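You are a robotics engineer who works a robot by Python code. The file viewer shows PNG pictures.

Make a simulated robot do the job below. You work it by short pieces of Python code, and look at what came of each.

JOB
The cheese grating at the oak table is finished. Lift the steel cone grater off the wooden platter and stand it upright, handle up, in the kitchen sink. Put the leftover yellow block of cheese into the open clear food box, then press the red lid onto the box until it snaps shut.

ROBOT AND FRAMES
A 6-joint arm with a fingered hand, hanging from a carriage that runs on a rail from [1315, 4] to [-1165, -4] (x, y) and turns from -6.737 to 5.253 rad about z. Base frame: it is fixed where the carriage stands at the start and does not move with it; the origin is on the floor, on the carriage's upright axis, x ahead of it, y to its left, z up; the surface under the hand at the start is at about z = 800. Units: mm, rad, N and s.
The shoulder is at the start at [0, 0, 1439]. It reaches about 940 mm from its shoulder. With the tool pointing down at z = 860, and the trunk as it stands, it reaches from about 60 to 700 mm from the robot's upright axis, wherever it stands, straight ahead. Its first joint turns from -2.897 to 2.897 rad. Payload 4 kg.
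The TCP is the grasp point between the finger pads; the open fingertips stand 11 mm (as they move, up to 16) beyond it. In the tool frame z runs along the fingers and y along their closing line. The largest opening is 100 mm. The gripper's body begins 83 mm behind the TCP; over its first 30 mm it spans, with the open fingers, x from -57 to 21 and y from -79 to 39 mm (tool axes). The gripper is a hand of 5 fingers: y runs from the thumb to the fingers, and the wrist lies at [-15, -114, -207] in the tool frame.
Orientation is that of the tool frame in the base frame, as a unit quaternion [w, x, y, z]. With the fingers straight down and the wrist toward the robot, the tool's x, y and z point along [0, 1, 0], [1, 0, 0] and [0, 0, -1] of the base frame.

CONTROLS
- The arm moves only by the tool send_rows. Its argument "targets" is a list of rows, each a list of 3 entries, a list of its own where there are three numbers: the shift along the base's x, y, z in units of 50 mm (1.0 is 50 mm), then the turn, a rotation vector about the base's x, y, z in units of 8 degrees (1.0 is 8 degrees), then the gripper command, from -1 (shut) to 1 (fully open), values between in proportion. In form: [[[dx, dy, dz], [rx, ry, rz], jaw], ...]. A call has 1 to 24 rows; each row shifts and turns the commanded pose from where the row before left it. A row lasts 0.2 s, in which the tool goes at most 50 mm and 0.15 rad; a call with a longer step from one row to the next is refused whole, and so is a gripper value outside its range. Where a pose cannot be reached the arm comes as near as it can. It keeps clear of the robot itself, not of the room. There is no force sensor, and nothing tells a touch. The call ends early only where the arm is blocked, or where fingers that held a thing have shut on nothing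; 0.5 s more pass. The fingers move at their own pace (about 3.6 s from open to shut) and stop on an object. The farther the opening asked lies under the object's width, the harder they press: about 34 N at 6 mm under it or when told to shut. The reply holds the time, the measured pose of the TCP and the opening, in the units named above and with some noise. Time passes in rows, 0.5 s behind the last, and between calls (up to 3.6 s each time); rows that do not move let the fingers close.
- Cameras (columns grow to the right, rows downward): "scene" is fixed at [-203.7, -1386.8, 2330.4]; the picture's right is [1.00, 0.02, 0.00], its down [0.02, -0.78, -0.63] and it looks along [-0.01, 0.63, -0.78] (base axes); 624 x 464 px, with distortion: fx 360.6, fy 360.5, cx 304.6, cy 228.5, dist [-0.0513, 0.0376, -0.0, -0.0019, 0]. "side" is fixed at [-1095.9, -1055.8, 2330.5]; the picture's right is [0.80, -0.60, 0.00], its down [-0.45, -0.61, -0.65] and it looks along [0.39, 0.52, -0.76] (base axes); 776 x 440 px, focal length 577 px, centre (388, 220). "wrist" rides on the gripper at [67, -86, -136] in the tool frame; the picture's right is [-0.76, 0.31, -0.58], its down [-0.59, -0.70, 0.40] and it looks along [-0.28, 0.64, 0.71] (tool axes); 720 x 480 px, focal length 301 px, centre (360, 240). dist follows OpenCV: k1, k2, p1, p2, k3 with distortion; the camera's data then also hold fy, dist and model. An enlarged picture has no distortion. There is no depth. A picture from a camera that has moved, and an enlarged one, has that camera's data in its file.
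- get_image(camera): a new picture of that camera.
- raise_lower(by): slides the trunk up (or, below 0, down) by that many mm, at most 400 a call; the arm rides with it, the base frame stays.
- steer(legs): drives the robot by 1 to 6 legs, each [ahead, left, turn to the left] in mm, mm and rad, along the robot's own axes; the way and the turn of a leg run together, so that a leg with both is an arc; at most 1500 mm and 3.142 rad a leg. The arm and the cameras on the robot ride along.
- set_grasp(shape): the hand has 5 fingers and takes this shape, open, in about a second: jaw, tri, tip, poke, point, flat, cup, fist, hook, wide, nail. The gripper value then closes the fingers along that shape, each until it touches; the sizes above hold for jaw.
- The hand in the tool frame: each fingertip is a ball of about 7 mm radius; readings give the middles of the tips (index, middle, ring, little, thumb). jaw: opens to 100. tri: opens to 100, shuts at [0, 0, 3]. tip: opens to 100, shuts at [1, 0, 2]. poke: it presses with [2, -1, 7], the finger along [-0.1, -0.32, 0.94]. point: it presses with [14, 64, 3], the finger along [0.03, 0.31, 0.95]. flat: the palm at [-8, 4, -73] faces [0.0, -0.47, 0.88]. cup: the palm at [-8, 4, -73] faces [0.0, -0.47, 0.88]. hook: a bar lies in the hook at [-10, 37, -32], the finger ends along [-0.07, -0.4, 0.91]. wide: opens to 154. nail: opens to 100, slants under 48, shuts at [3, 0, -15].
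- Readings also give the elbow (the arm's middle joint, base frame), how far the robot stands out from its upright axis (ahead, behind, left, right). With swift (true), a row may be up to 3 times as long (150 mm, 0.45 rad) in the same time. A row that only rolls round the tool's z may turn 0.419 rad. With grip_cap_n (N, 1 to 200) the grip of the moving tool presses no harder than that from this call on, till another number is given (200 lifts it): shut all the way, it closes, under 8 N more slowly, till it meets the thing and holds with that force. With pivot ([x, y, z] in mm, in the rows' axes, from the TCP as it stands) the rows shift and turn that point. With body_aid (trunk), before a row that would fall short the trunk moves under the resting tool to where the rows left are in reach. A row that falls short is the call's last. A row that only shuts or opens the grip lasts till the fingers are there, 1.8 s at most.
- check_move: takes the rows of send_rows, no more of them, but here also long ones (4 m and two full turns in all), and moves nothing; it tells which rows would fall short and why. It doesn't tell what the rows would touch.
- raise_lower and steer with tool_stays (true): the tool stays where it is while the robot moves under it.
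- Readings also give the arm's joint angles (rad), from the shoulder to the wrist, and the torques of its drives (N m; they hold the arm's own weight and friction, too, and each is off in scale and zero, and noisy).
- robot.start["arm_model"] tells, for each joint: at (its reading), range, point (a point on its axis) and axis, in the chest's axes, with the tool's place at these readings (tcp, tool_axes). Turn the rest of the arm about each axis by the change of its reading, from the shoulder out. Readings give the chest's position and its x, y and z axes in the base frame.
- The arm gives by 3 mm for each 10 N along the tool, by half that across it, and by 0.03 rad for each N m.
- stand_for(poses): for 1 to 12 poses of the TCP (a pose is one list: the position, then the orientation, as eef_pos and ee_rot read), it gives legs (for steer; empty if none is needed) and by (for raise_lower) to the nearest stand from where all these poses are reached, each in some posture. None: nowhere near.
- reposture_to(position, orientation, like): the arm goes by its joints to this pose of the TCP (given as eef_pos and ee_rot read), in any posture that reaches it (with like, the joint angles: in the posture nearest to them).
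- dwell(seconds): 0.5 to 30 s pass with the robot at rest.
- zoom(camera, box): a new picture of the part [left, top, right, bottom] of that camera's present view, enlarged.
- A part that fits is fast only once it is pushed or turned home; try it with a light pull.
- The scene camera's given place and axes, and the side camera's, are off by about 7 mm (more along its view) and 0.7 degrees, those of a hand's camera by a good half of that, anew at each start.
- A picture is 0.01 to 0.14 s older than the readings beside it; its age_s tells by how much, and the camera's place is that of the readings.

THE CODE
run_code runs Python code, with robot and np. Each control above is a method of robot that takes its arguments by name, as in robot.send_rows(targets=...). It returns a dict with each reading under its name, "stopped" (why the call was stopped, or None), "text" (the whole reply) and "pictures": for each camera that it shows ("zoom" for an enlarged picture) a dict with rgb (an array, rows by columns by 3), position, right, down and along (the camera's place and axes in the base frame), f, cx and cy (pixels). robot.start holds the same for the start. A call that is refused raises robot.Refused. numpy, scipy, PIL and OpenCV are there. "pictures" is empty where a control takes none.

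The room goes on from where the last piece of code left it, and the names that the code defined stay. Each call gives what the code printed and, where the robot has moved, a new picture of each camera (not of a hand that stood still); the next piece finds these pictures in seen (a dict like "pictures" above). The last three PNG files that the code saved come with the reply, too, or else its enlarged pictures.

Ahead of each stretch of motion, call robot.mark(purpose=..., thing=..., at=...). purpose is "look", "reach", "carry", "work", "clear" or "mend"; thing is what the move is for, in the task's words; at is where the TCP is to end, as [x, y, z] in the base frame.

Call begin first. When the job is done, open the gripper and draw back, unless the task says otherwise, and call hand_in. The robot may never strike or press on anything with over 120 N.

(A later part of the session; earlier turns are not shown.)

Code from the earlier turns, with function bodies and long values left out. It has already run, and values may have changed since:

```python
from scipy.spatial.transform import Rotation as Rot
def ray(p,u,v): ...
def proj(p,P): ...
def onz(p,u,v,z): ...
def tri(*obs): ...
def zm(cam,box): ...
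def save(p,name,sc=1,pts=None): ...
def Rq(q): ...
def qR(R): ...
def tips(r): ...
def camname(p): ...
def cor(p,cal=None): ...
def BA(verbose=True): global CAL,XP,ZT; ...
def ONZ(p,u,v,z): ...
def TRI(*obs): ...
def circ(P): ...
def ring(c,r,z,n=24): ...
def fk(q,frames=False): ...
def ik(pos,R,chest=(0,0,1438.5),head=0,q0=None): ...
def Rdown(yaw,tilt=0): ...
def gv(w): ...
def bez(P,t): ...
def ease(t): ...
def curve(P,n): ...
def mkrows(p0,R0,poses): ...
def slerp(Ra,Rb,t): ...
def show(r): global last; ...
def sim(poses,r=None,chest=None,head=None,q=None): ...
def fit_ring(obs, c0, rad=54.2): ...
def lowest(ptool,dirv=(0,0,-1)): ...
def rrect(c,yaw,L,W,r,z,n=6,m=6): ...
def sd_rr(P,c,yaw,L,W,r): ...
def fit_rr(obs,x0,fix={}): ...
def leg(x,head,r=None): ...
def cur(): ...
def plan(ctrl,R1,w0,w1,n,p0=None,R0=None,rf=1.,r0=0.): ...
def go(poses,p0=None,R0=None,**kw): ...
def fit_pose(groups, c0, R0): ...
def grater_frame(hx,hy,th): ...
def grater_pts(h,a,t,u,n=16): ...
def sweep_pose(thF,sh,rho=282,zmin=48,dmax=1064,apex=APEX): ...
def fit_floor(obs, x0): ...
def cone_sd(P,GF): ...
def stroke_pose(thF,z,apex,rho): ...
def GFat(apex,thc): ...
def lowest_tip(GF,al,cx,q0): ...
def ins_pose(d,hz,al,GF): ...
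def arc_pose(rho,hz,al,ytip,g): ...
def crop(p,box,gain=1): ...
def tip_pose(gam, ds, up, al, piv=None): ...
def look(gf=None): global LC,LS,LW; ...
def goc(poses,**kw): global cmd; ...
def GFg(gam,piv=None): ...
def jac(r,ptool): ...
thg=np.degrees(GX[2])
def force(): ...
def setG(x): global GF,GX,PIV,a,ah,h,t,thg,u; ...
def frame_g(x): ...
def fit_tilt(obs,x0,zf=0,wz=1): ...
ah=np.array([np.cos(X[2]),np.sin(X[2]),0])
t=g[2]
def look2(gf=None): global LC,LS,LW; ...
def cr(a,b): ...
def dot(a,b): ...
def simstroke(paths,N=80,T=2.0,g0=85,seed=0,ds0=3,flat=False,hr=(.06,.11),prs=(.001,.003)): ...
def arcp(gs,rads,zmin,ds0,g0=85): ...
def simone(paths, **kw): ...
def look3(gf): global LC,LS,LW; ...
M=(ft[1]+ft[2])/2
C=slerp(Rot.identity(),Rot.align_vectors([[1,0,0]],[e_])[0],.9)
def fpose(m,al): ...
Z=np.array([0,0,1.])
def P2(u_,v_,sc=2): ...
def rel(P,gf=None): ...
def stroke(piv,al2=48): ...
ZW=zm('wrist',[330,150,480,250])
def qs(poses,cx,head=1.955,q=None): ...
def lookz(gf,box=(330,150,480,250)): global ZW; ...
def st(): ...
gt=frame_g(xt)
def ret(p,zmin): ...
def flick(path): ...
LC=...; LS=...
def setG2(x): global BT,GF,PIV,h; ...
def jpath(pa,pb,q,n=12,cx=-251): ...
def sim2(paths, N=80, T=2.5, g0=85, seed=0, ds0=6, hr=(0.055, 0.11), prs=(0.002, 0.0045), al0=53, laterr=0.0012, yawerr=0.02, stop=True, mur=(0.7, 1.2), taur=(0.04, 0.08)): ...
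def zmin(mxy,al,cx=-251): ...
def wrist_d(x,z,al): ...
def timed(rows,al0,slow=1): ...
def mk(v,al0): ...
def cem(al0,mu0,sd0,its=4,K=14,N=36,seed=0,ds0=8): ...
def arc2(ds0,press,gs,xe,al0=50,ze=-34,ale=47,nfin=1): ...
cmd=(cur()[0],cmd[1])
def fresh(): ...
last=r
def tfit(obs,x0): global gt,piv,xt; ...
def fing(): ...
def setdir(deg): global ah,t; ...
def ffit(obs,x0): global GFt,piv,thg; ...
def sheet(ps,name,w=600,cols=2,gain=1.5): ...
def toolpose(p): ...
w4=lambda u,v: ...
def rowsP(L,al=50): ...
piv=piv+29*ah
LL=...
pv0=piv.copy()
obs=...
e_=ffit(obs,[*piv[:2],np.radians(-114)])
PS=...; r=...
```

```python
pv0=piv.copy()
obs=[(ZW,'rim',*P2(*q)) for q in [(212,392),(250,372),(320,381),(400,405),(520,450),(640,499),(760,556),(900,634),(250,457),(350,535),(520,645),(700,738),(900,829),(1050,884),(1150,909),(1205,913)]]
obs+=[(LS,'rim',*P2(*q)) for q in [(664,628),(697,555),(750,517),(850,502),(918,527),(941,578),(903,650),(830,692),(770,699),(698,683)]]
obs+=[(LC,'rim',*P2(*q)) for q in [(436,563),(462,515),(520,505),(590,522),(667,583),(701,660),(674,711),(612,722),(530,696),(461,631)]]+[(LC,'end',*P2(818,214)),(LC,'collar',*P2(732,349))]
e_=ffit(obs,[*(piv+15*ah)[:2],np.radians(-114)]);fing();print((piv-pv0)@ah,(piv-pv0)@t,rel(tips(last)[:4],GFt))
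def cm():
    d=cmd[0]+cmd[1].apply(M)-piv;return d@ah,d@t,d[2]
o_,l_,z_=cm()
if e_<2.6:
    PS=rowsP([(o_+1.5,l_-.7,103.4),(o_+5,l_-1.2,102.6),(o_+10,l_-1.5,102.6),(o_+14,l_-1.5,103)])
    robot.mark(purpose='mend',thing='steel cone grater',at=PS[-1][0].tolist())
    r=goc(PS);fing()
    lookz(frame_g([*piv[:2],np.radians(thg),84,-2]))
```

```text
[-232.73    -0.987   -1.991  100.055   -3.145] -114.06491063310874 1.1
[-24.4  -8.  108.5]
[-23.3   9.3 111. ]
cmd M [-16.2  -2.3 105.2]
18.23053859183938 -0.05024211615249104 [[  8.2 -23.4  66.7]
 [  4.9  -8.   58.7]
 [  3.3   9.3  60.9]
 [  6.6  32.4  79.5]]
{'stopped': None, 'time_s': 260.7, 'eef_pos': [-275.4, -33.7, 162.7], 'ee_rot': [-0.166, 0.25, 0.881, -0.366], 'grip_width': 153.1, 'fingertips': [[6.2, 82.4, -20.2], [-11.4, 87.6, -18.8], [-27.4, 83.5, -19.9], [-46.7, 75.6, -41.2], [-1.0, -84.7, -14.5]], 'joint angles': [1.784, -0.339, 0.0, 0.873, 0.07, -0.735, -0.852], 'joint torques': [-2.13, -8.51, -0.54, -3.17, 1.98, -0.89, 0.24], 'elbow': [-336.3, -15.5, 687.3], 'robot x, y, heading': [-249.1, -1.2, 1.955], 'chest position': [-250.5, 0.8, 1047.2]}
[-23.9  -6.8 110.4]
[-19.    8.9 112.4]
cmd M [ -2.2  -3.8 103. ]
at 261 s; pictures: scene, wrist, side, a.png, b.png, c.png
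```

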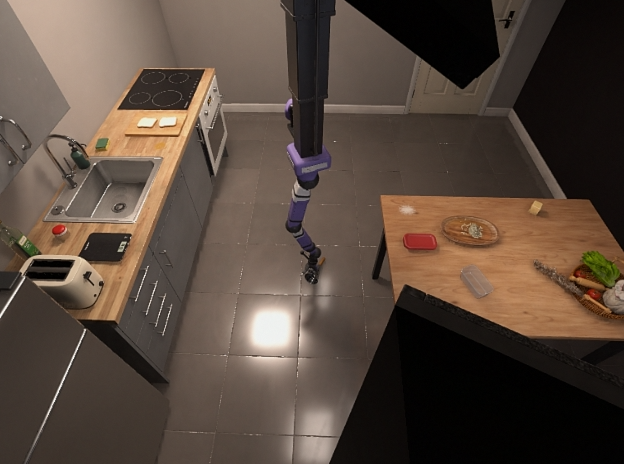

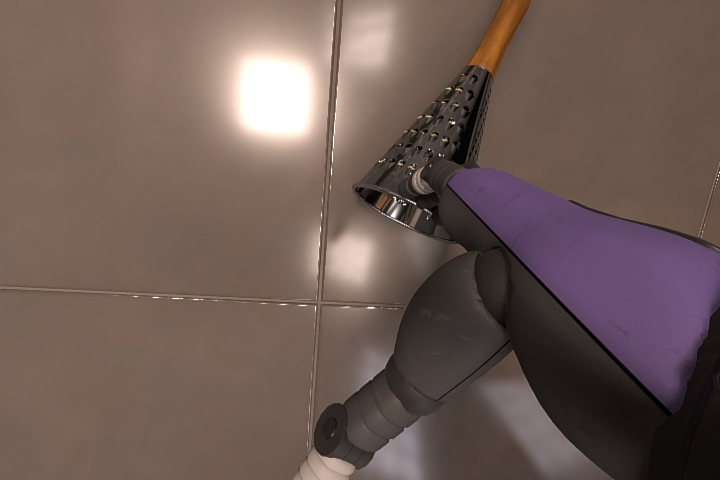

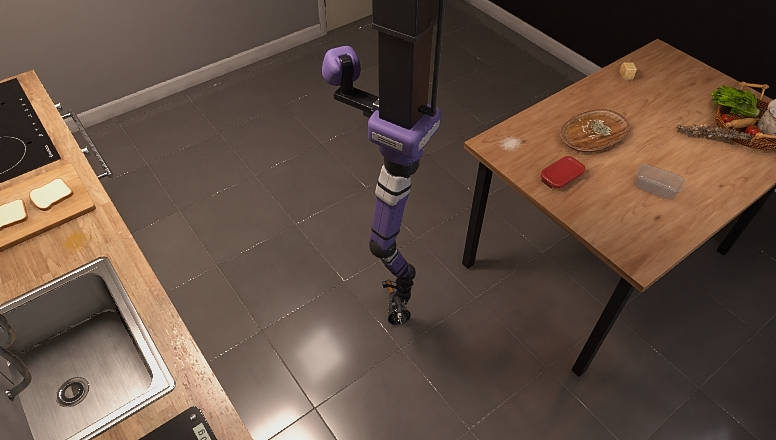

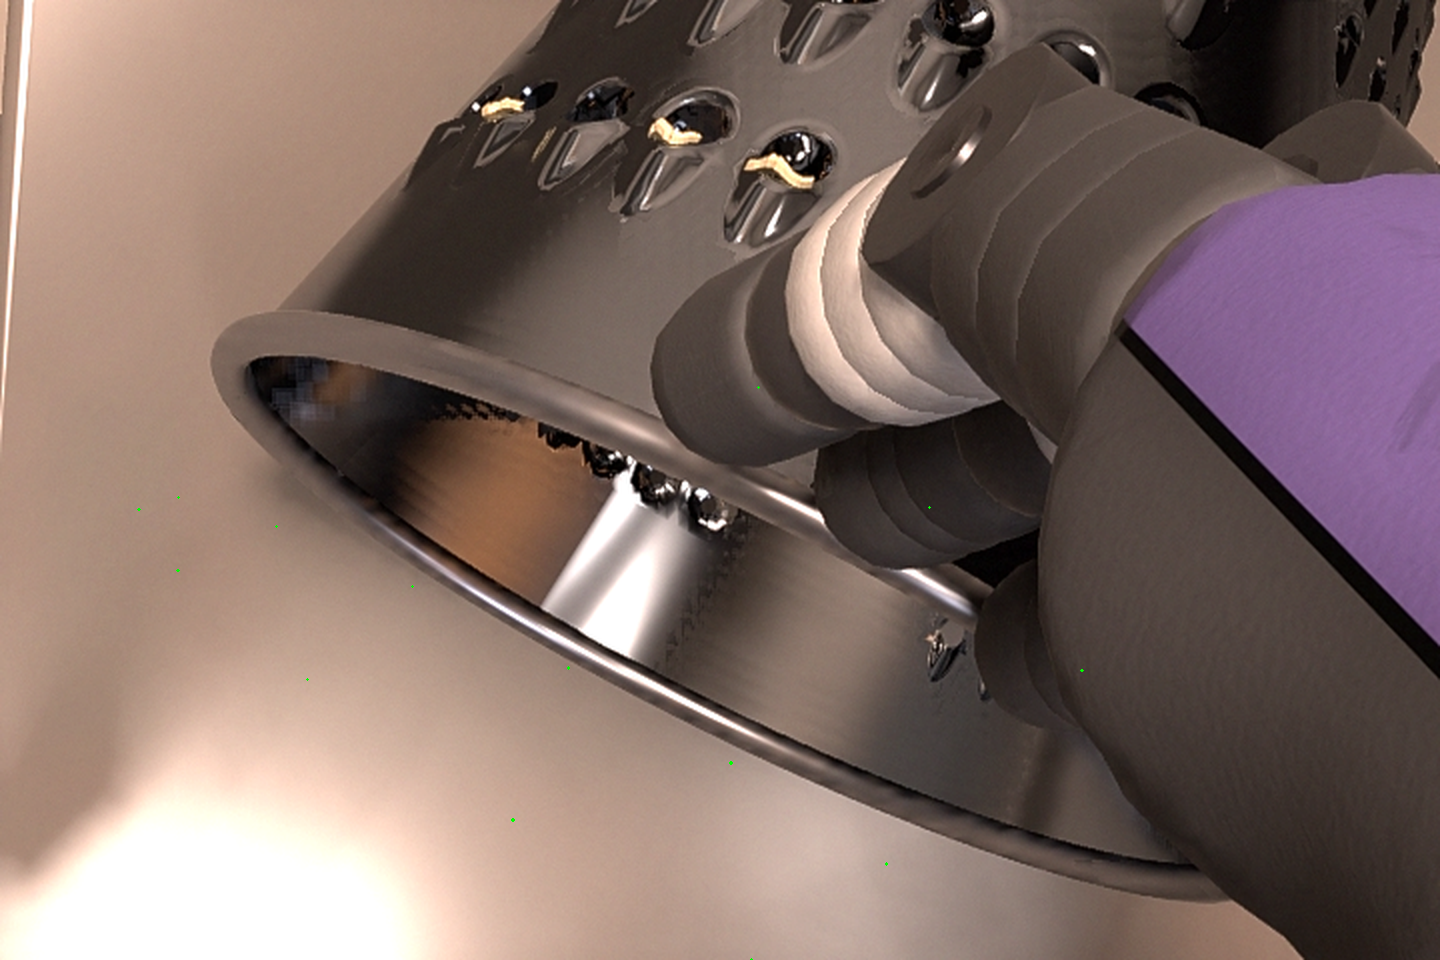

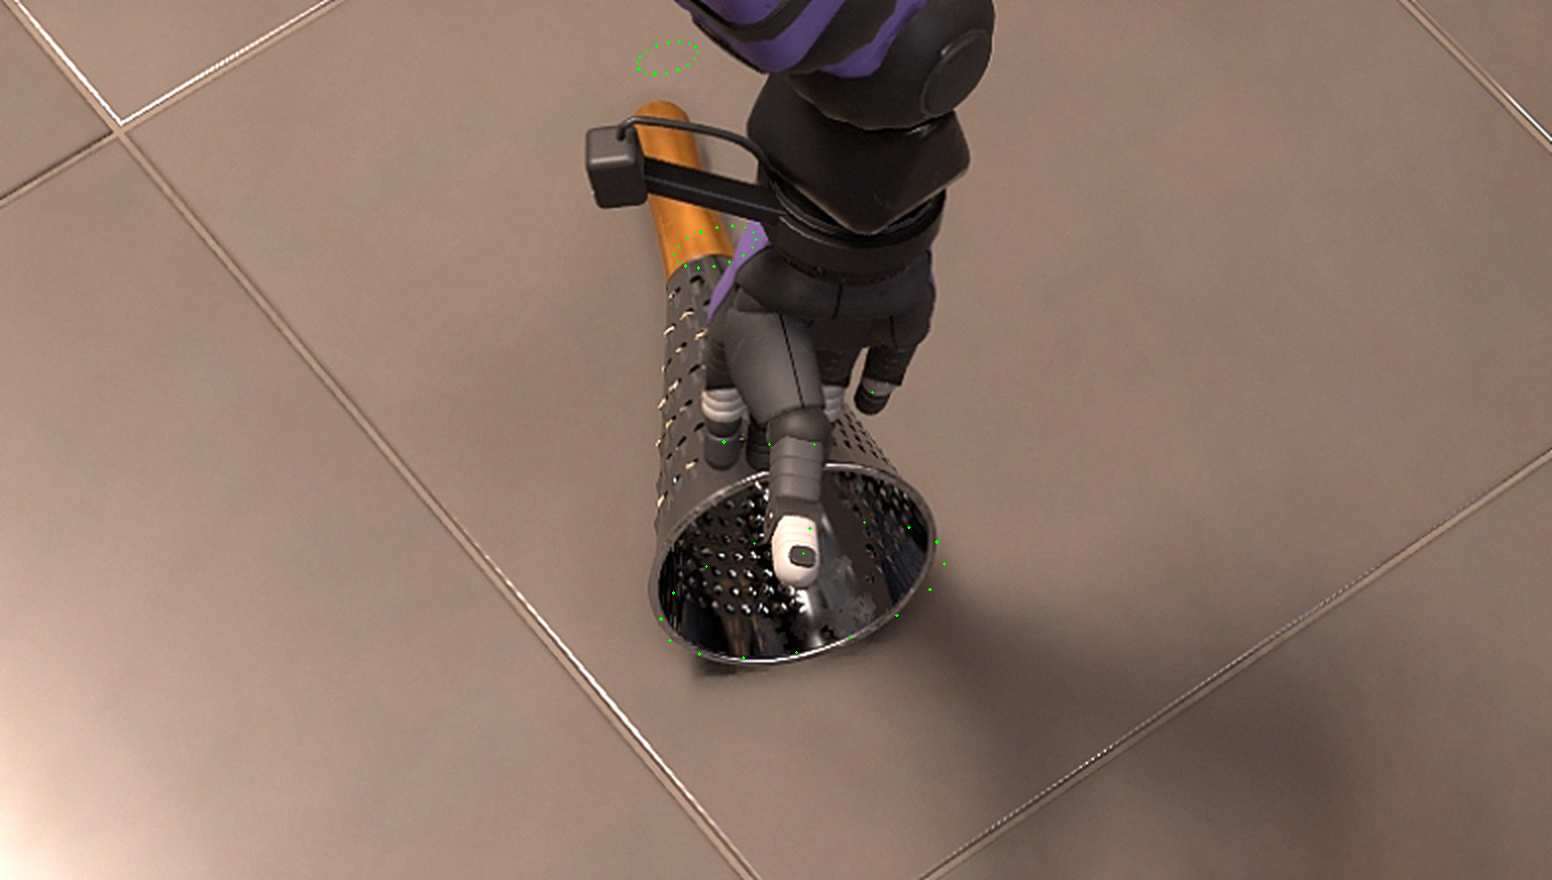

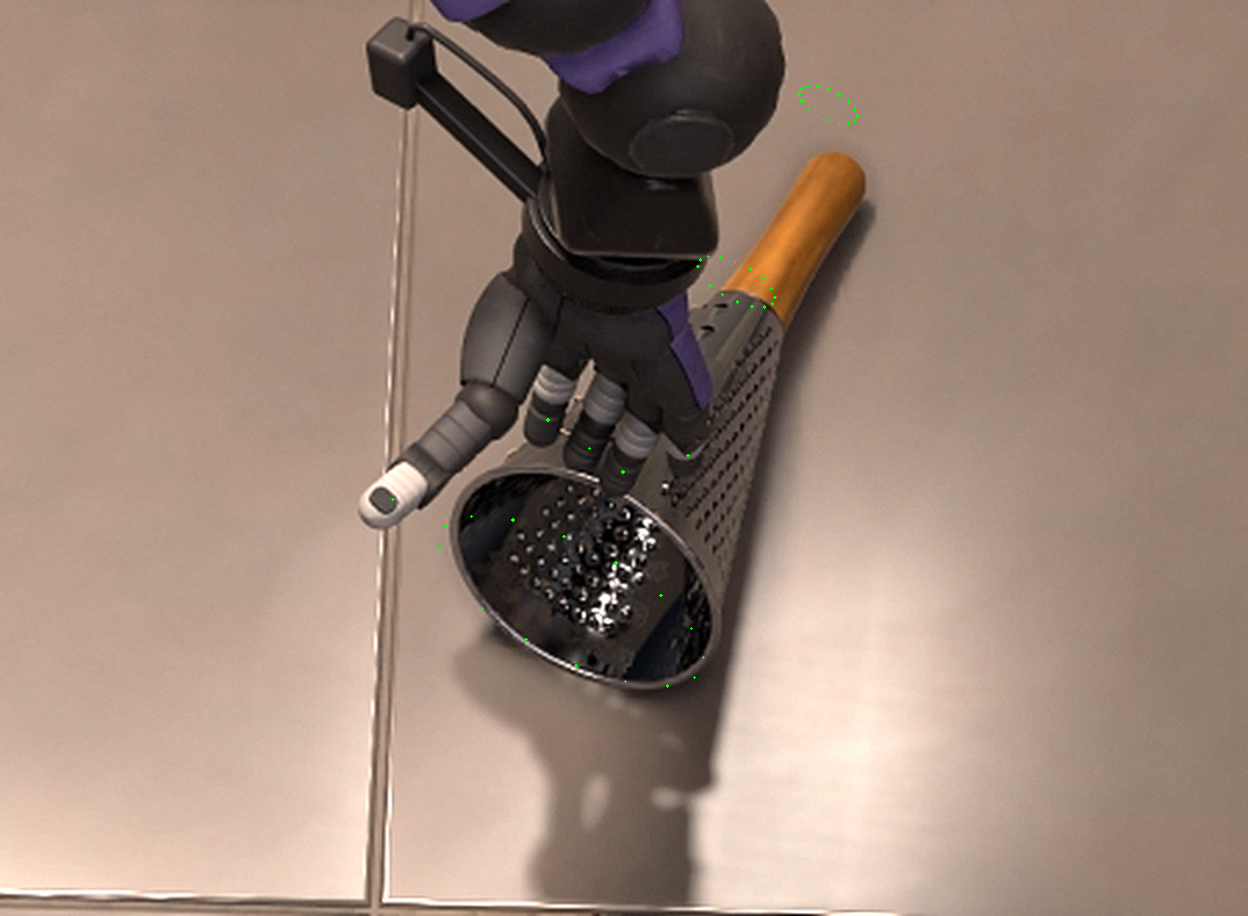

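```python
PS=rowsP([(-1,-3.8,104.2),(0,-3.8,105)])
robot.mark(purpose='mend',thing='steel cone grater',at=PS[-1][0].tolist())
r=goc(PS);fing()
lookz(frame_g([*piv[:2],np.radians(thg),86,-2]))
```

```text
{'stopped': None, 'time_s': 261.6, 'eef_pos': [-282.1, -41.7, 162.6], 'ee_rot': [-0.172, 0.252, 0.873, -0.38], 'grip_width': 151.5, 'fingertips': [[6.2, 82.4, -20.2], [-12.5, 73.4, -10.5], [-27.4, 83.5, -19.9], [-46.7, 75.6, -41.2], [-1.0, -84.7, -14.5]], 'joint angles': [1.768, -0.332, 0.0, 0.859, 0.094, -0.752, -0.841], 'joint torques': [-2.63, -5.43, -0.6, -1.26, 0.17, -0.34, 0.07], 'elbow': [-335.9, -16.1, 684.7], 'robot x, y, heading': [-249.2, -1.2, 1.955], 'chest position': [-250.6, -1.2, 1045.6]}
[  3.6 -10.8 113. ]
[ -7.    6.2 109.9]
cmd M [  0.   -3.8 105. ]
at 262 s; pictures: scene, wrist, side, a.png, b.png, c.png
```

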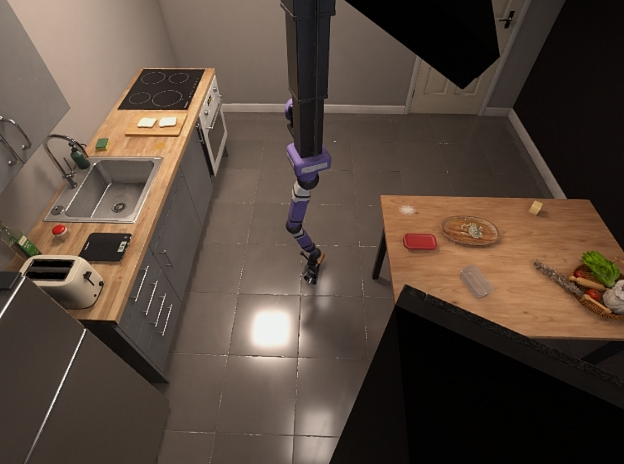

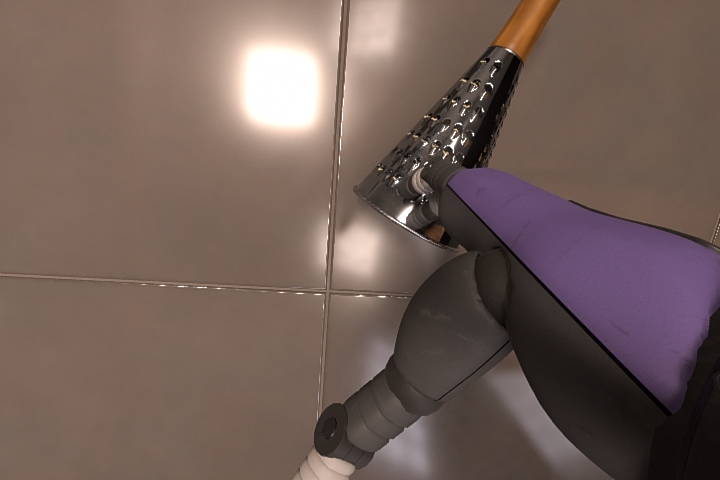

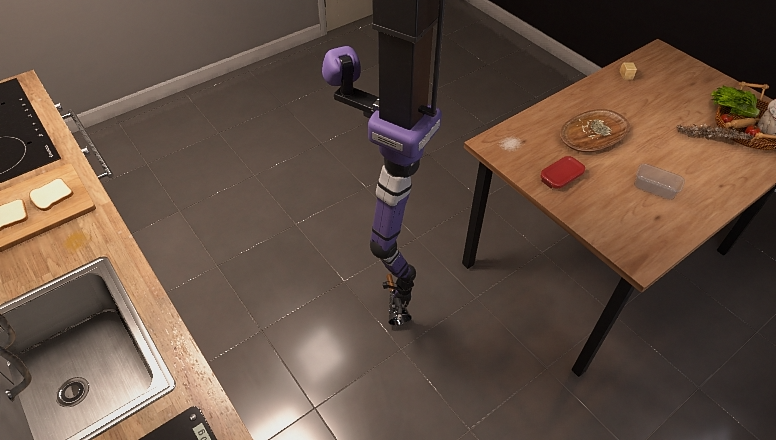

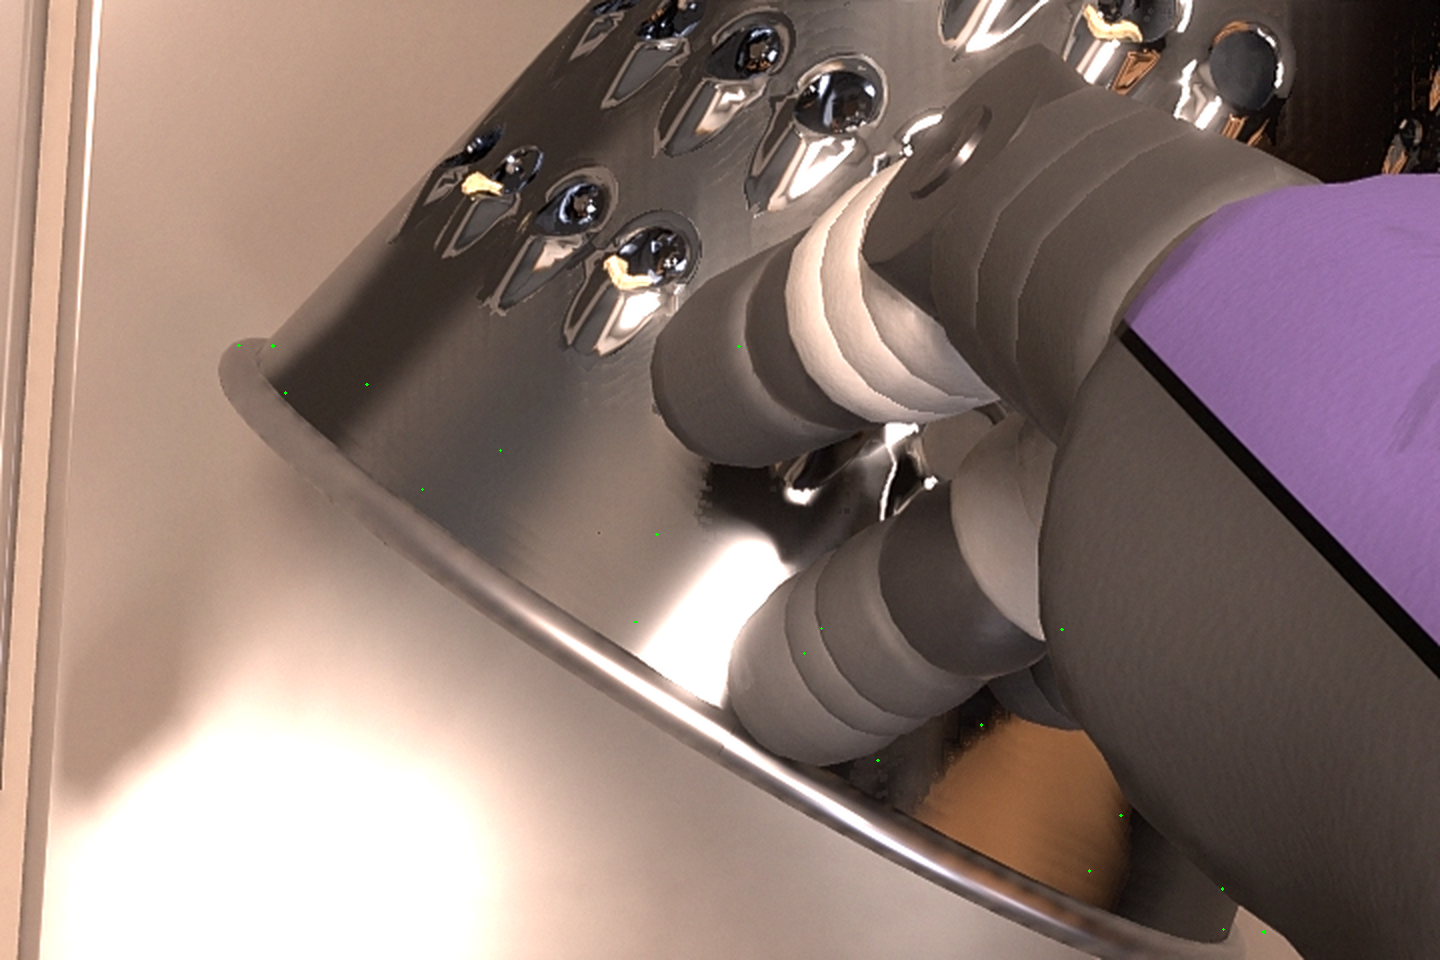

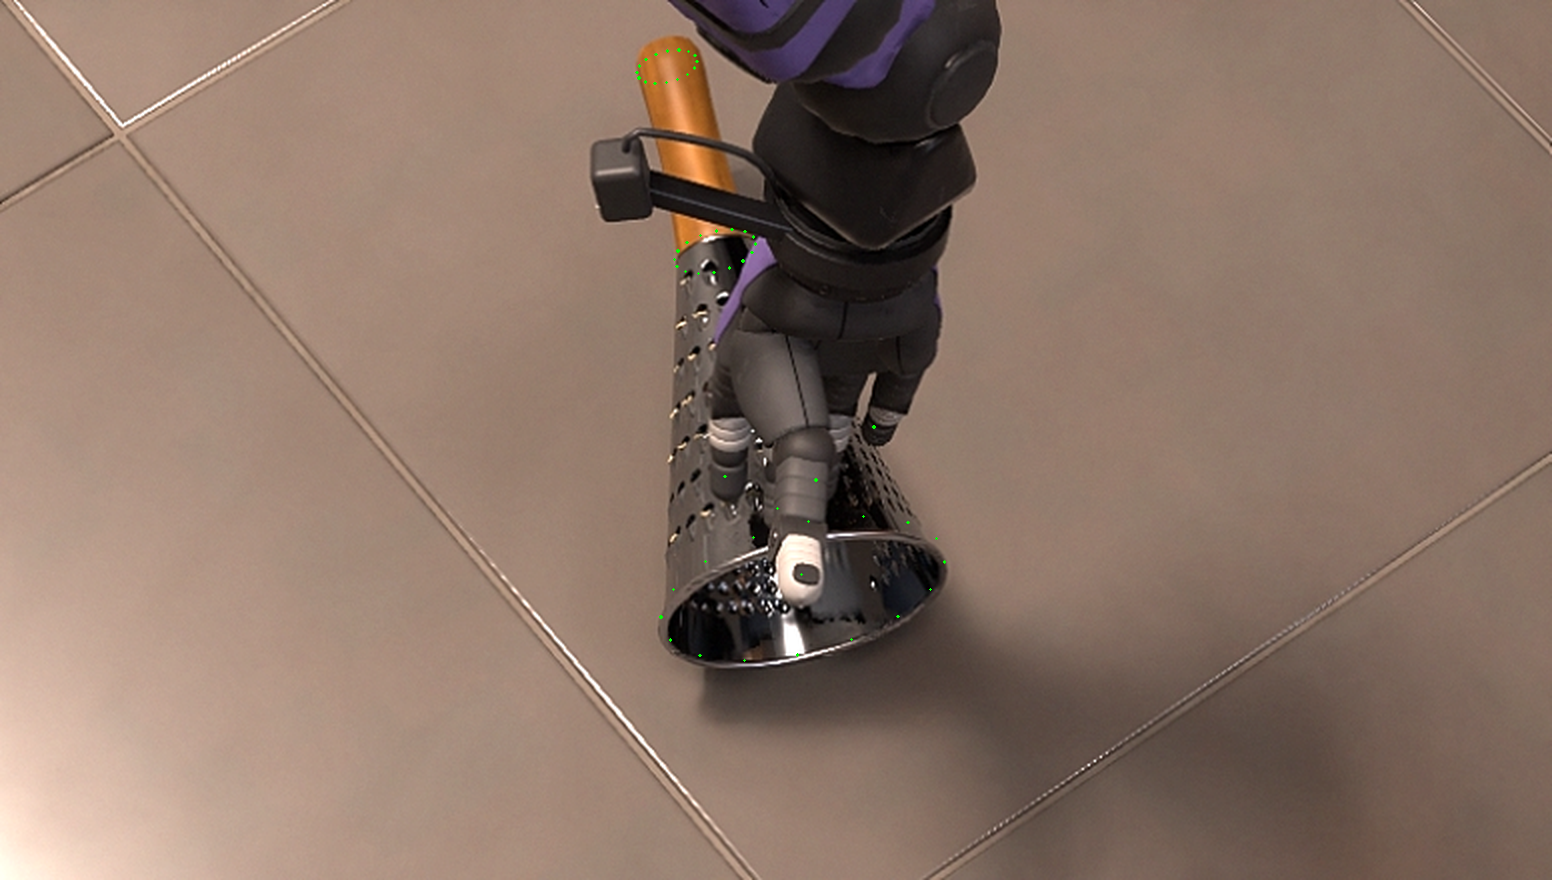

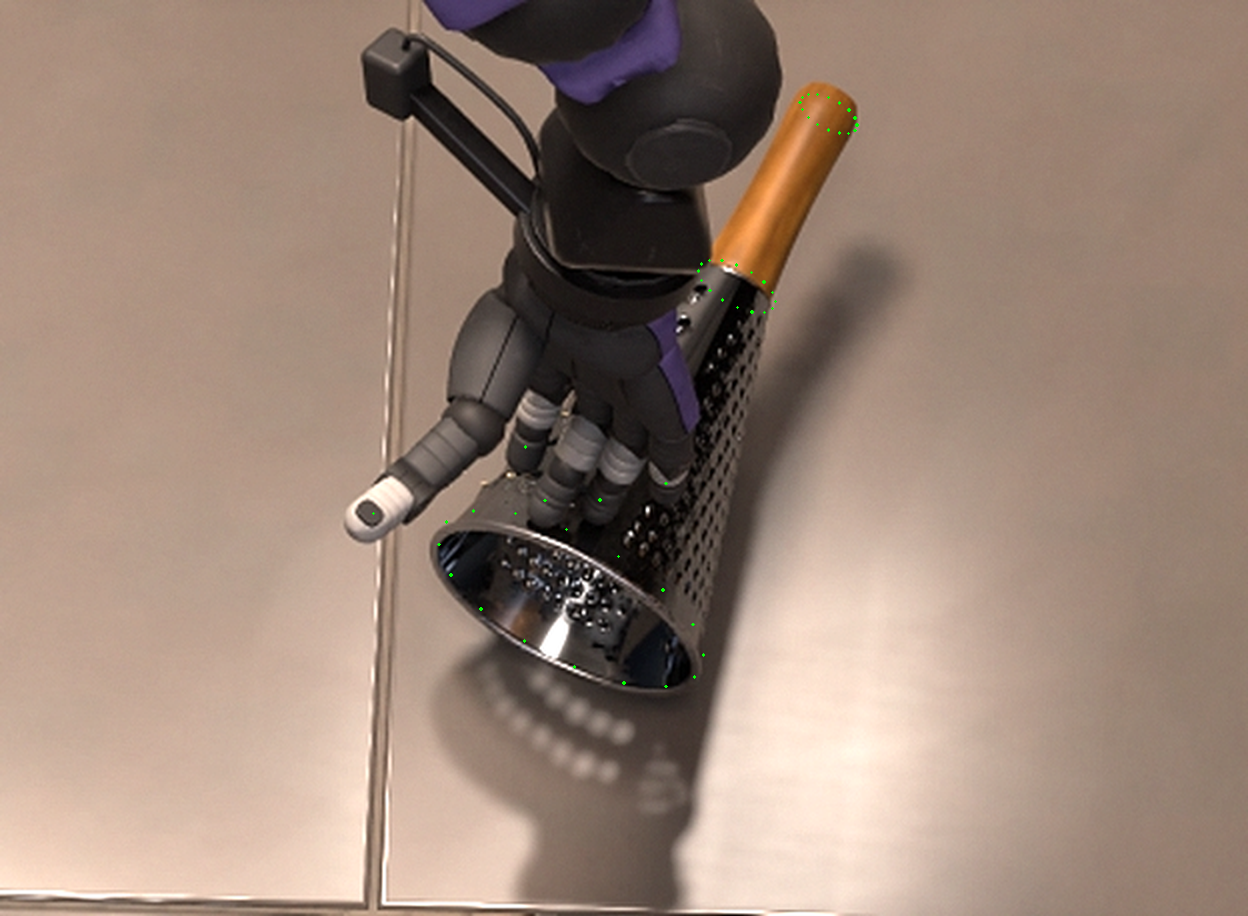

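```python
lookz(frame_g([*(piv+2*ah)[:2],np.radians(thg),82,-2]),box=(330,160,480,260))
print(toolpose(LW)[0]-cur()[0])
```

```text
[-23.453 -63.974 -12.914]
at 262 s; pictures: a.png, b.png, c.png
```

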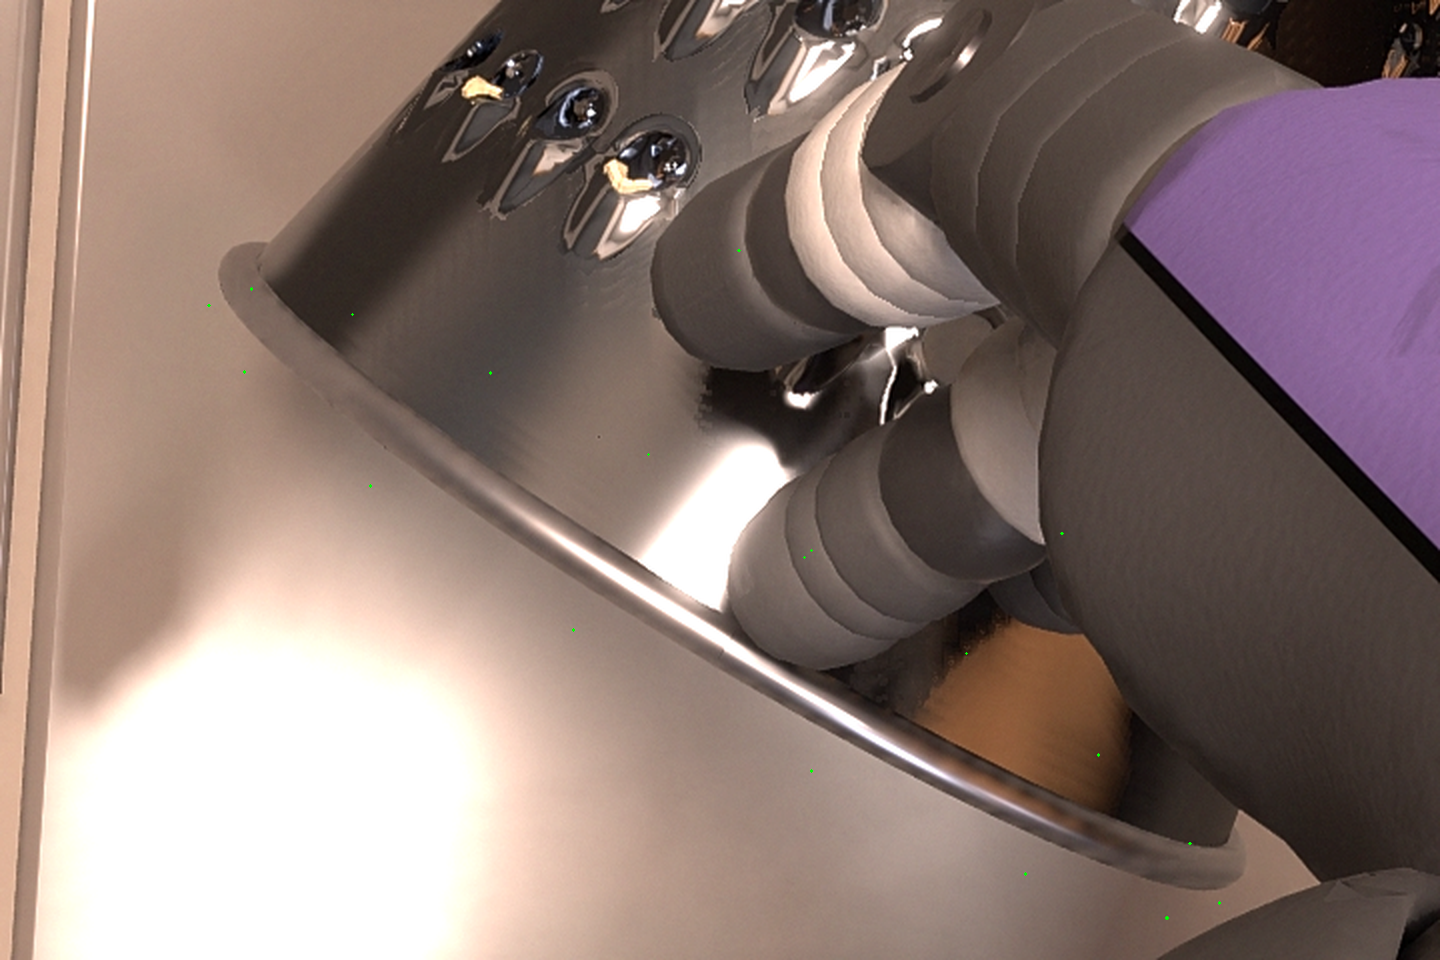

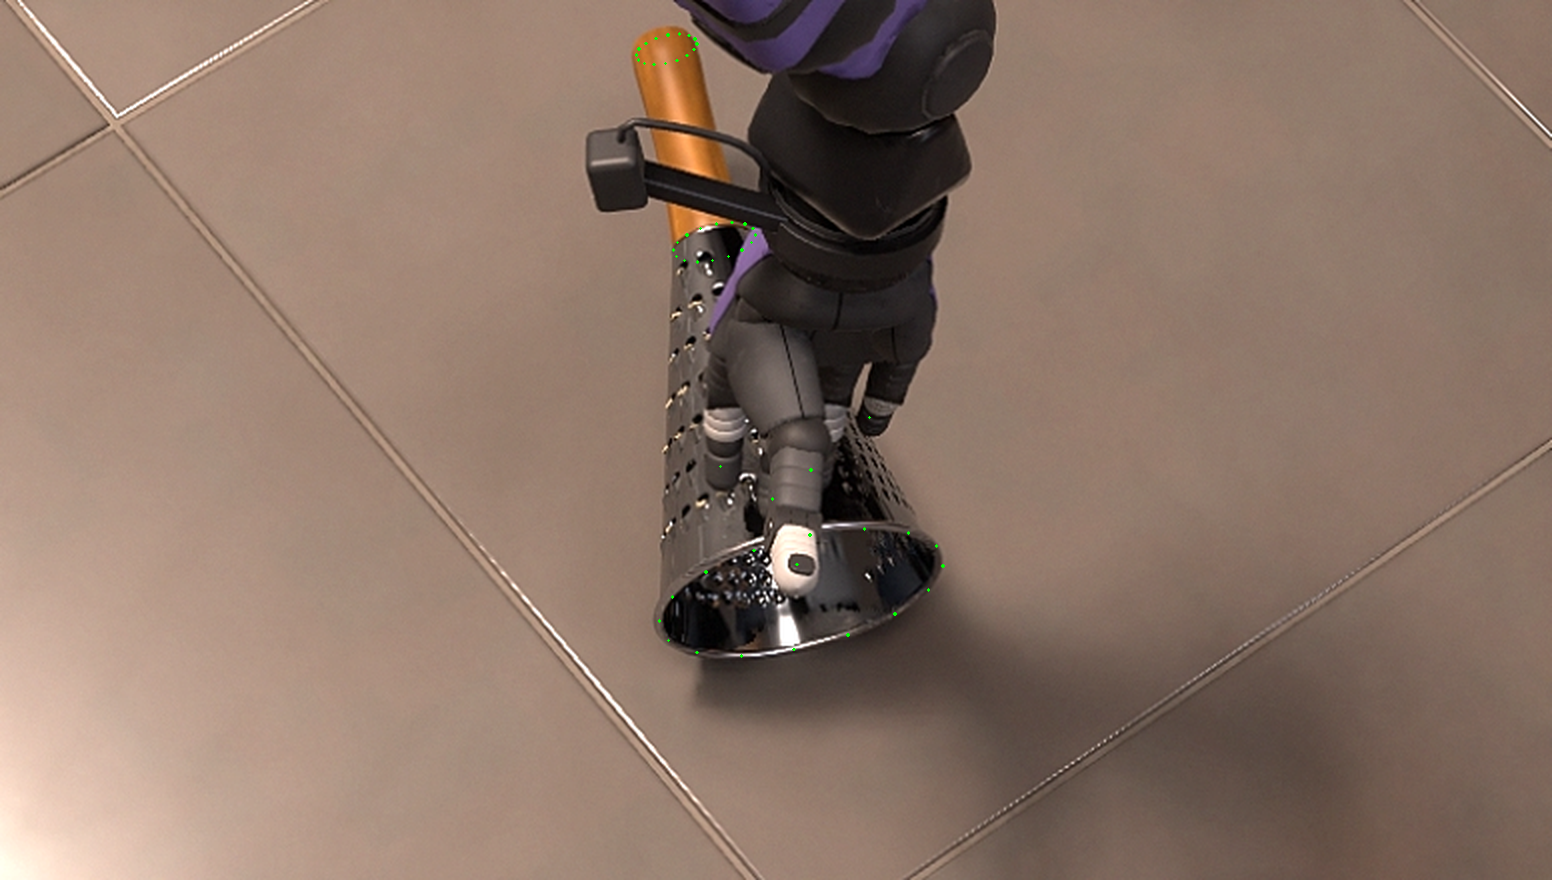

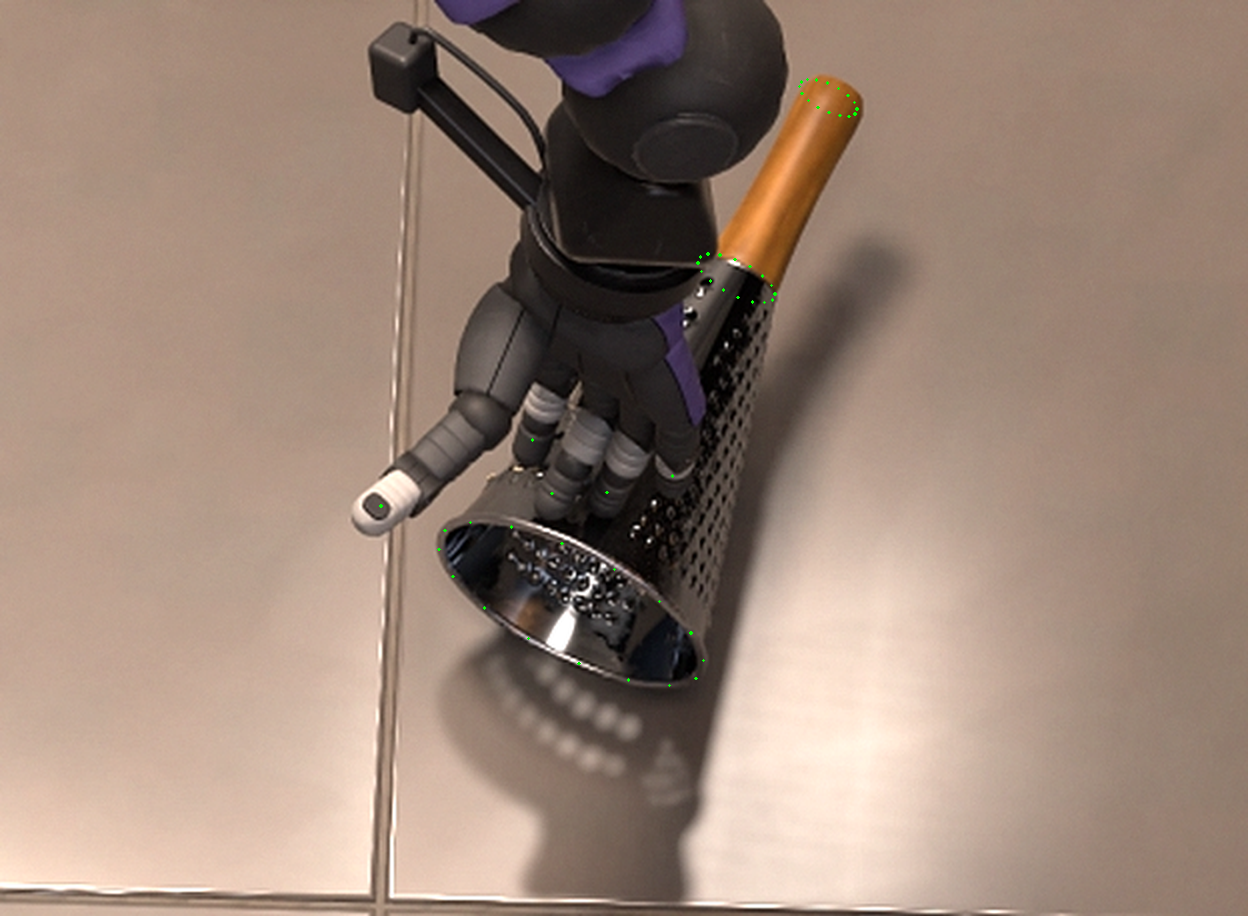

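```python
pv0=piv.copy()
obs=[(ZW,'rim',*P2(*q)) for q in [(240,275),(275,327),(350,395),(450,470),(550,538),(650,600),(722,645),(850,722),(950,775),(1050,822),(1150,860),(1205,868)]]
obs+=[(LS,'rim',*P2(*q)) for q in [(659,622),(690,575),(750,541),(850,523),(915,535),(940,563),(905,607),(830,641),(770,652),(700,651)]]+[(LS,'end',*P2(664,48))]
obs+=[(LC,'rim',*P2(*q)) for q in [(441,540),(470,520),(530,527),(600,554),(675,612),(705,665),(680,684),(620,678),(540,646),(470,592)]]+[(LC,'end',*P2(832,93)),(LC,'collar',*P2(742,277))]
tfit(obs,[*piv[:2],np.radians(thg),83,-2]);print((piv-pv0)@ah,(piv-pv0)@t)
rr=robot.get_image(camera='wrist');print(rr['text'])
```

```text
[-232.769   -1.552   -1.993   83.492   -2.929] -114.2097415722633 1.6
[[ 26.4 -26.8  59.8]
 [  9.8 -11.   60. ]
 [ 20.1   6.   55.8]
 [ 28.8  29.   72.6]]
[  3.1 -11.  113. ]
[ -7.6   6.  109.9]
cmd M [ -0.5  -4.  105. ]
0.5311265141974612 0.19537012646646557
taken
at 262 s; pictures: none, as the robot has not moved
```

```python
def rowsR(L):
    out=[]
    for o,l,z,ro,*al in L:
        al=al[0] if al else 50
        R=Rot.from_rotvec(ah*np.radians(ro))*Rdown(thg+180,-al)*C;m=piv+ah*o+t*l+Z*z
        out.append((m-R.apply(M),R,1))
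    return out
PS=rowsR([(-.5,-4.4,105,-3),(-.5,-4.8,105.1,-6),(-.5,-5.2,105.3,-9)])
print(qs(PS,-250.9)[0].round(2))
robot.mark(purpose='mend',thing='steel cone grater',at=PS[-1][0].tolist())
r=goc(PS);fing()
lookz(gt,box=(330,160,480,260))
```

```text
[[ 1.86 -0.27  0.    0.78  0.12 -0.79 -0.95]
 [ 1.95 -0.24  0.    0.74  0.12 -0.83 -1.05]
 [ 2.01 -0.19  0.    0.68  0.13 -0.86 -1.12]]
{'stopped': None, 'time_s': 262.7, 'eef_pos': [-269.0, -45.7, 164.6], 'ee_rot': [-0.235, 0.218, 0.875, -0.362], 'grip_width': 153.6, 'fingertips': [[6.2, 82.4, -20.2], [-7.5, 91.6, -22.4], [-27.7, 86.0, -21.0], [-46.7, 75.6, -41.2], [-1.0, -84.7, -14.5]], 'joint angles': [2.058, -0.223, 0.0, 0.752, 0.112, -0.855, -1.168], 'joint torques': [-2.01, -6.26, -0.35, -2.23, 1.05, -0.44, 0.17], 'elbow': [-296.8, 4.4, 677.1], 'robot x, y, heading': [-249.1, -1.2, 1.955], 'chest position': [-250.2, 0.2, 1047.7]}
[-21.3  -7.5 109.3]
[-12.9  11.7 107.4]
cmd M [ -0.5  -5.2 105.3]
at 263 s; pictures: scene, wrist, side, a.png, b.png, c.png
```

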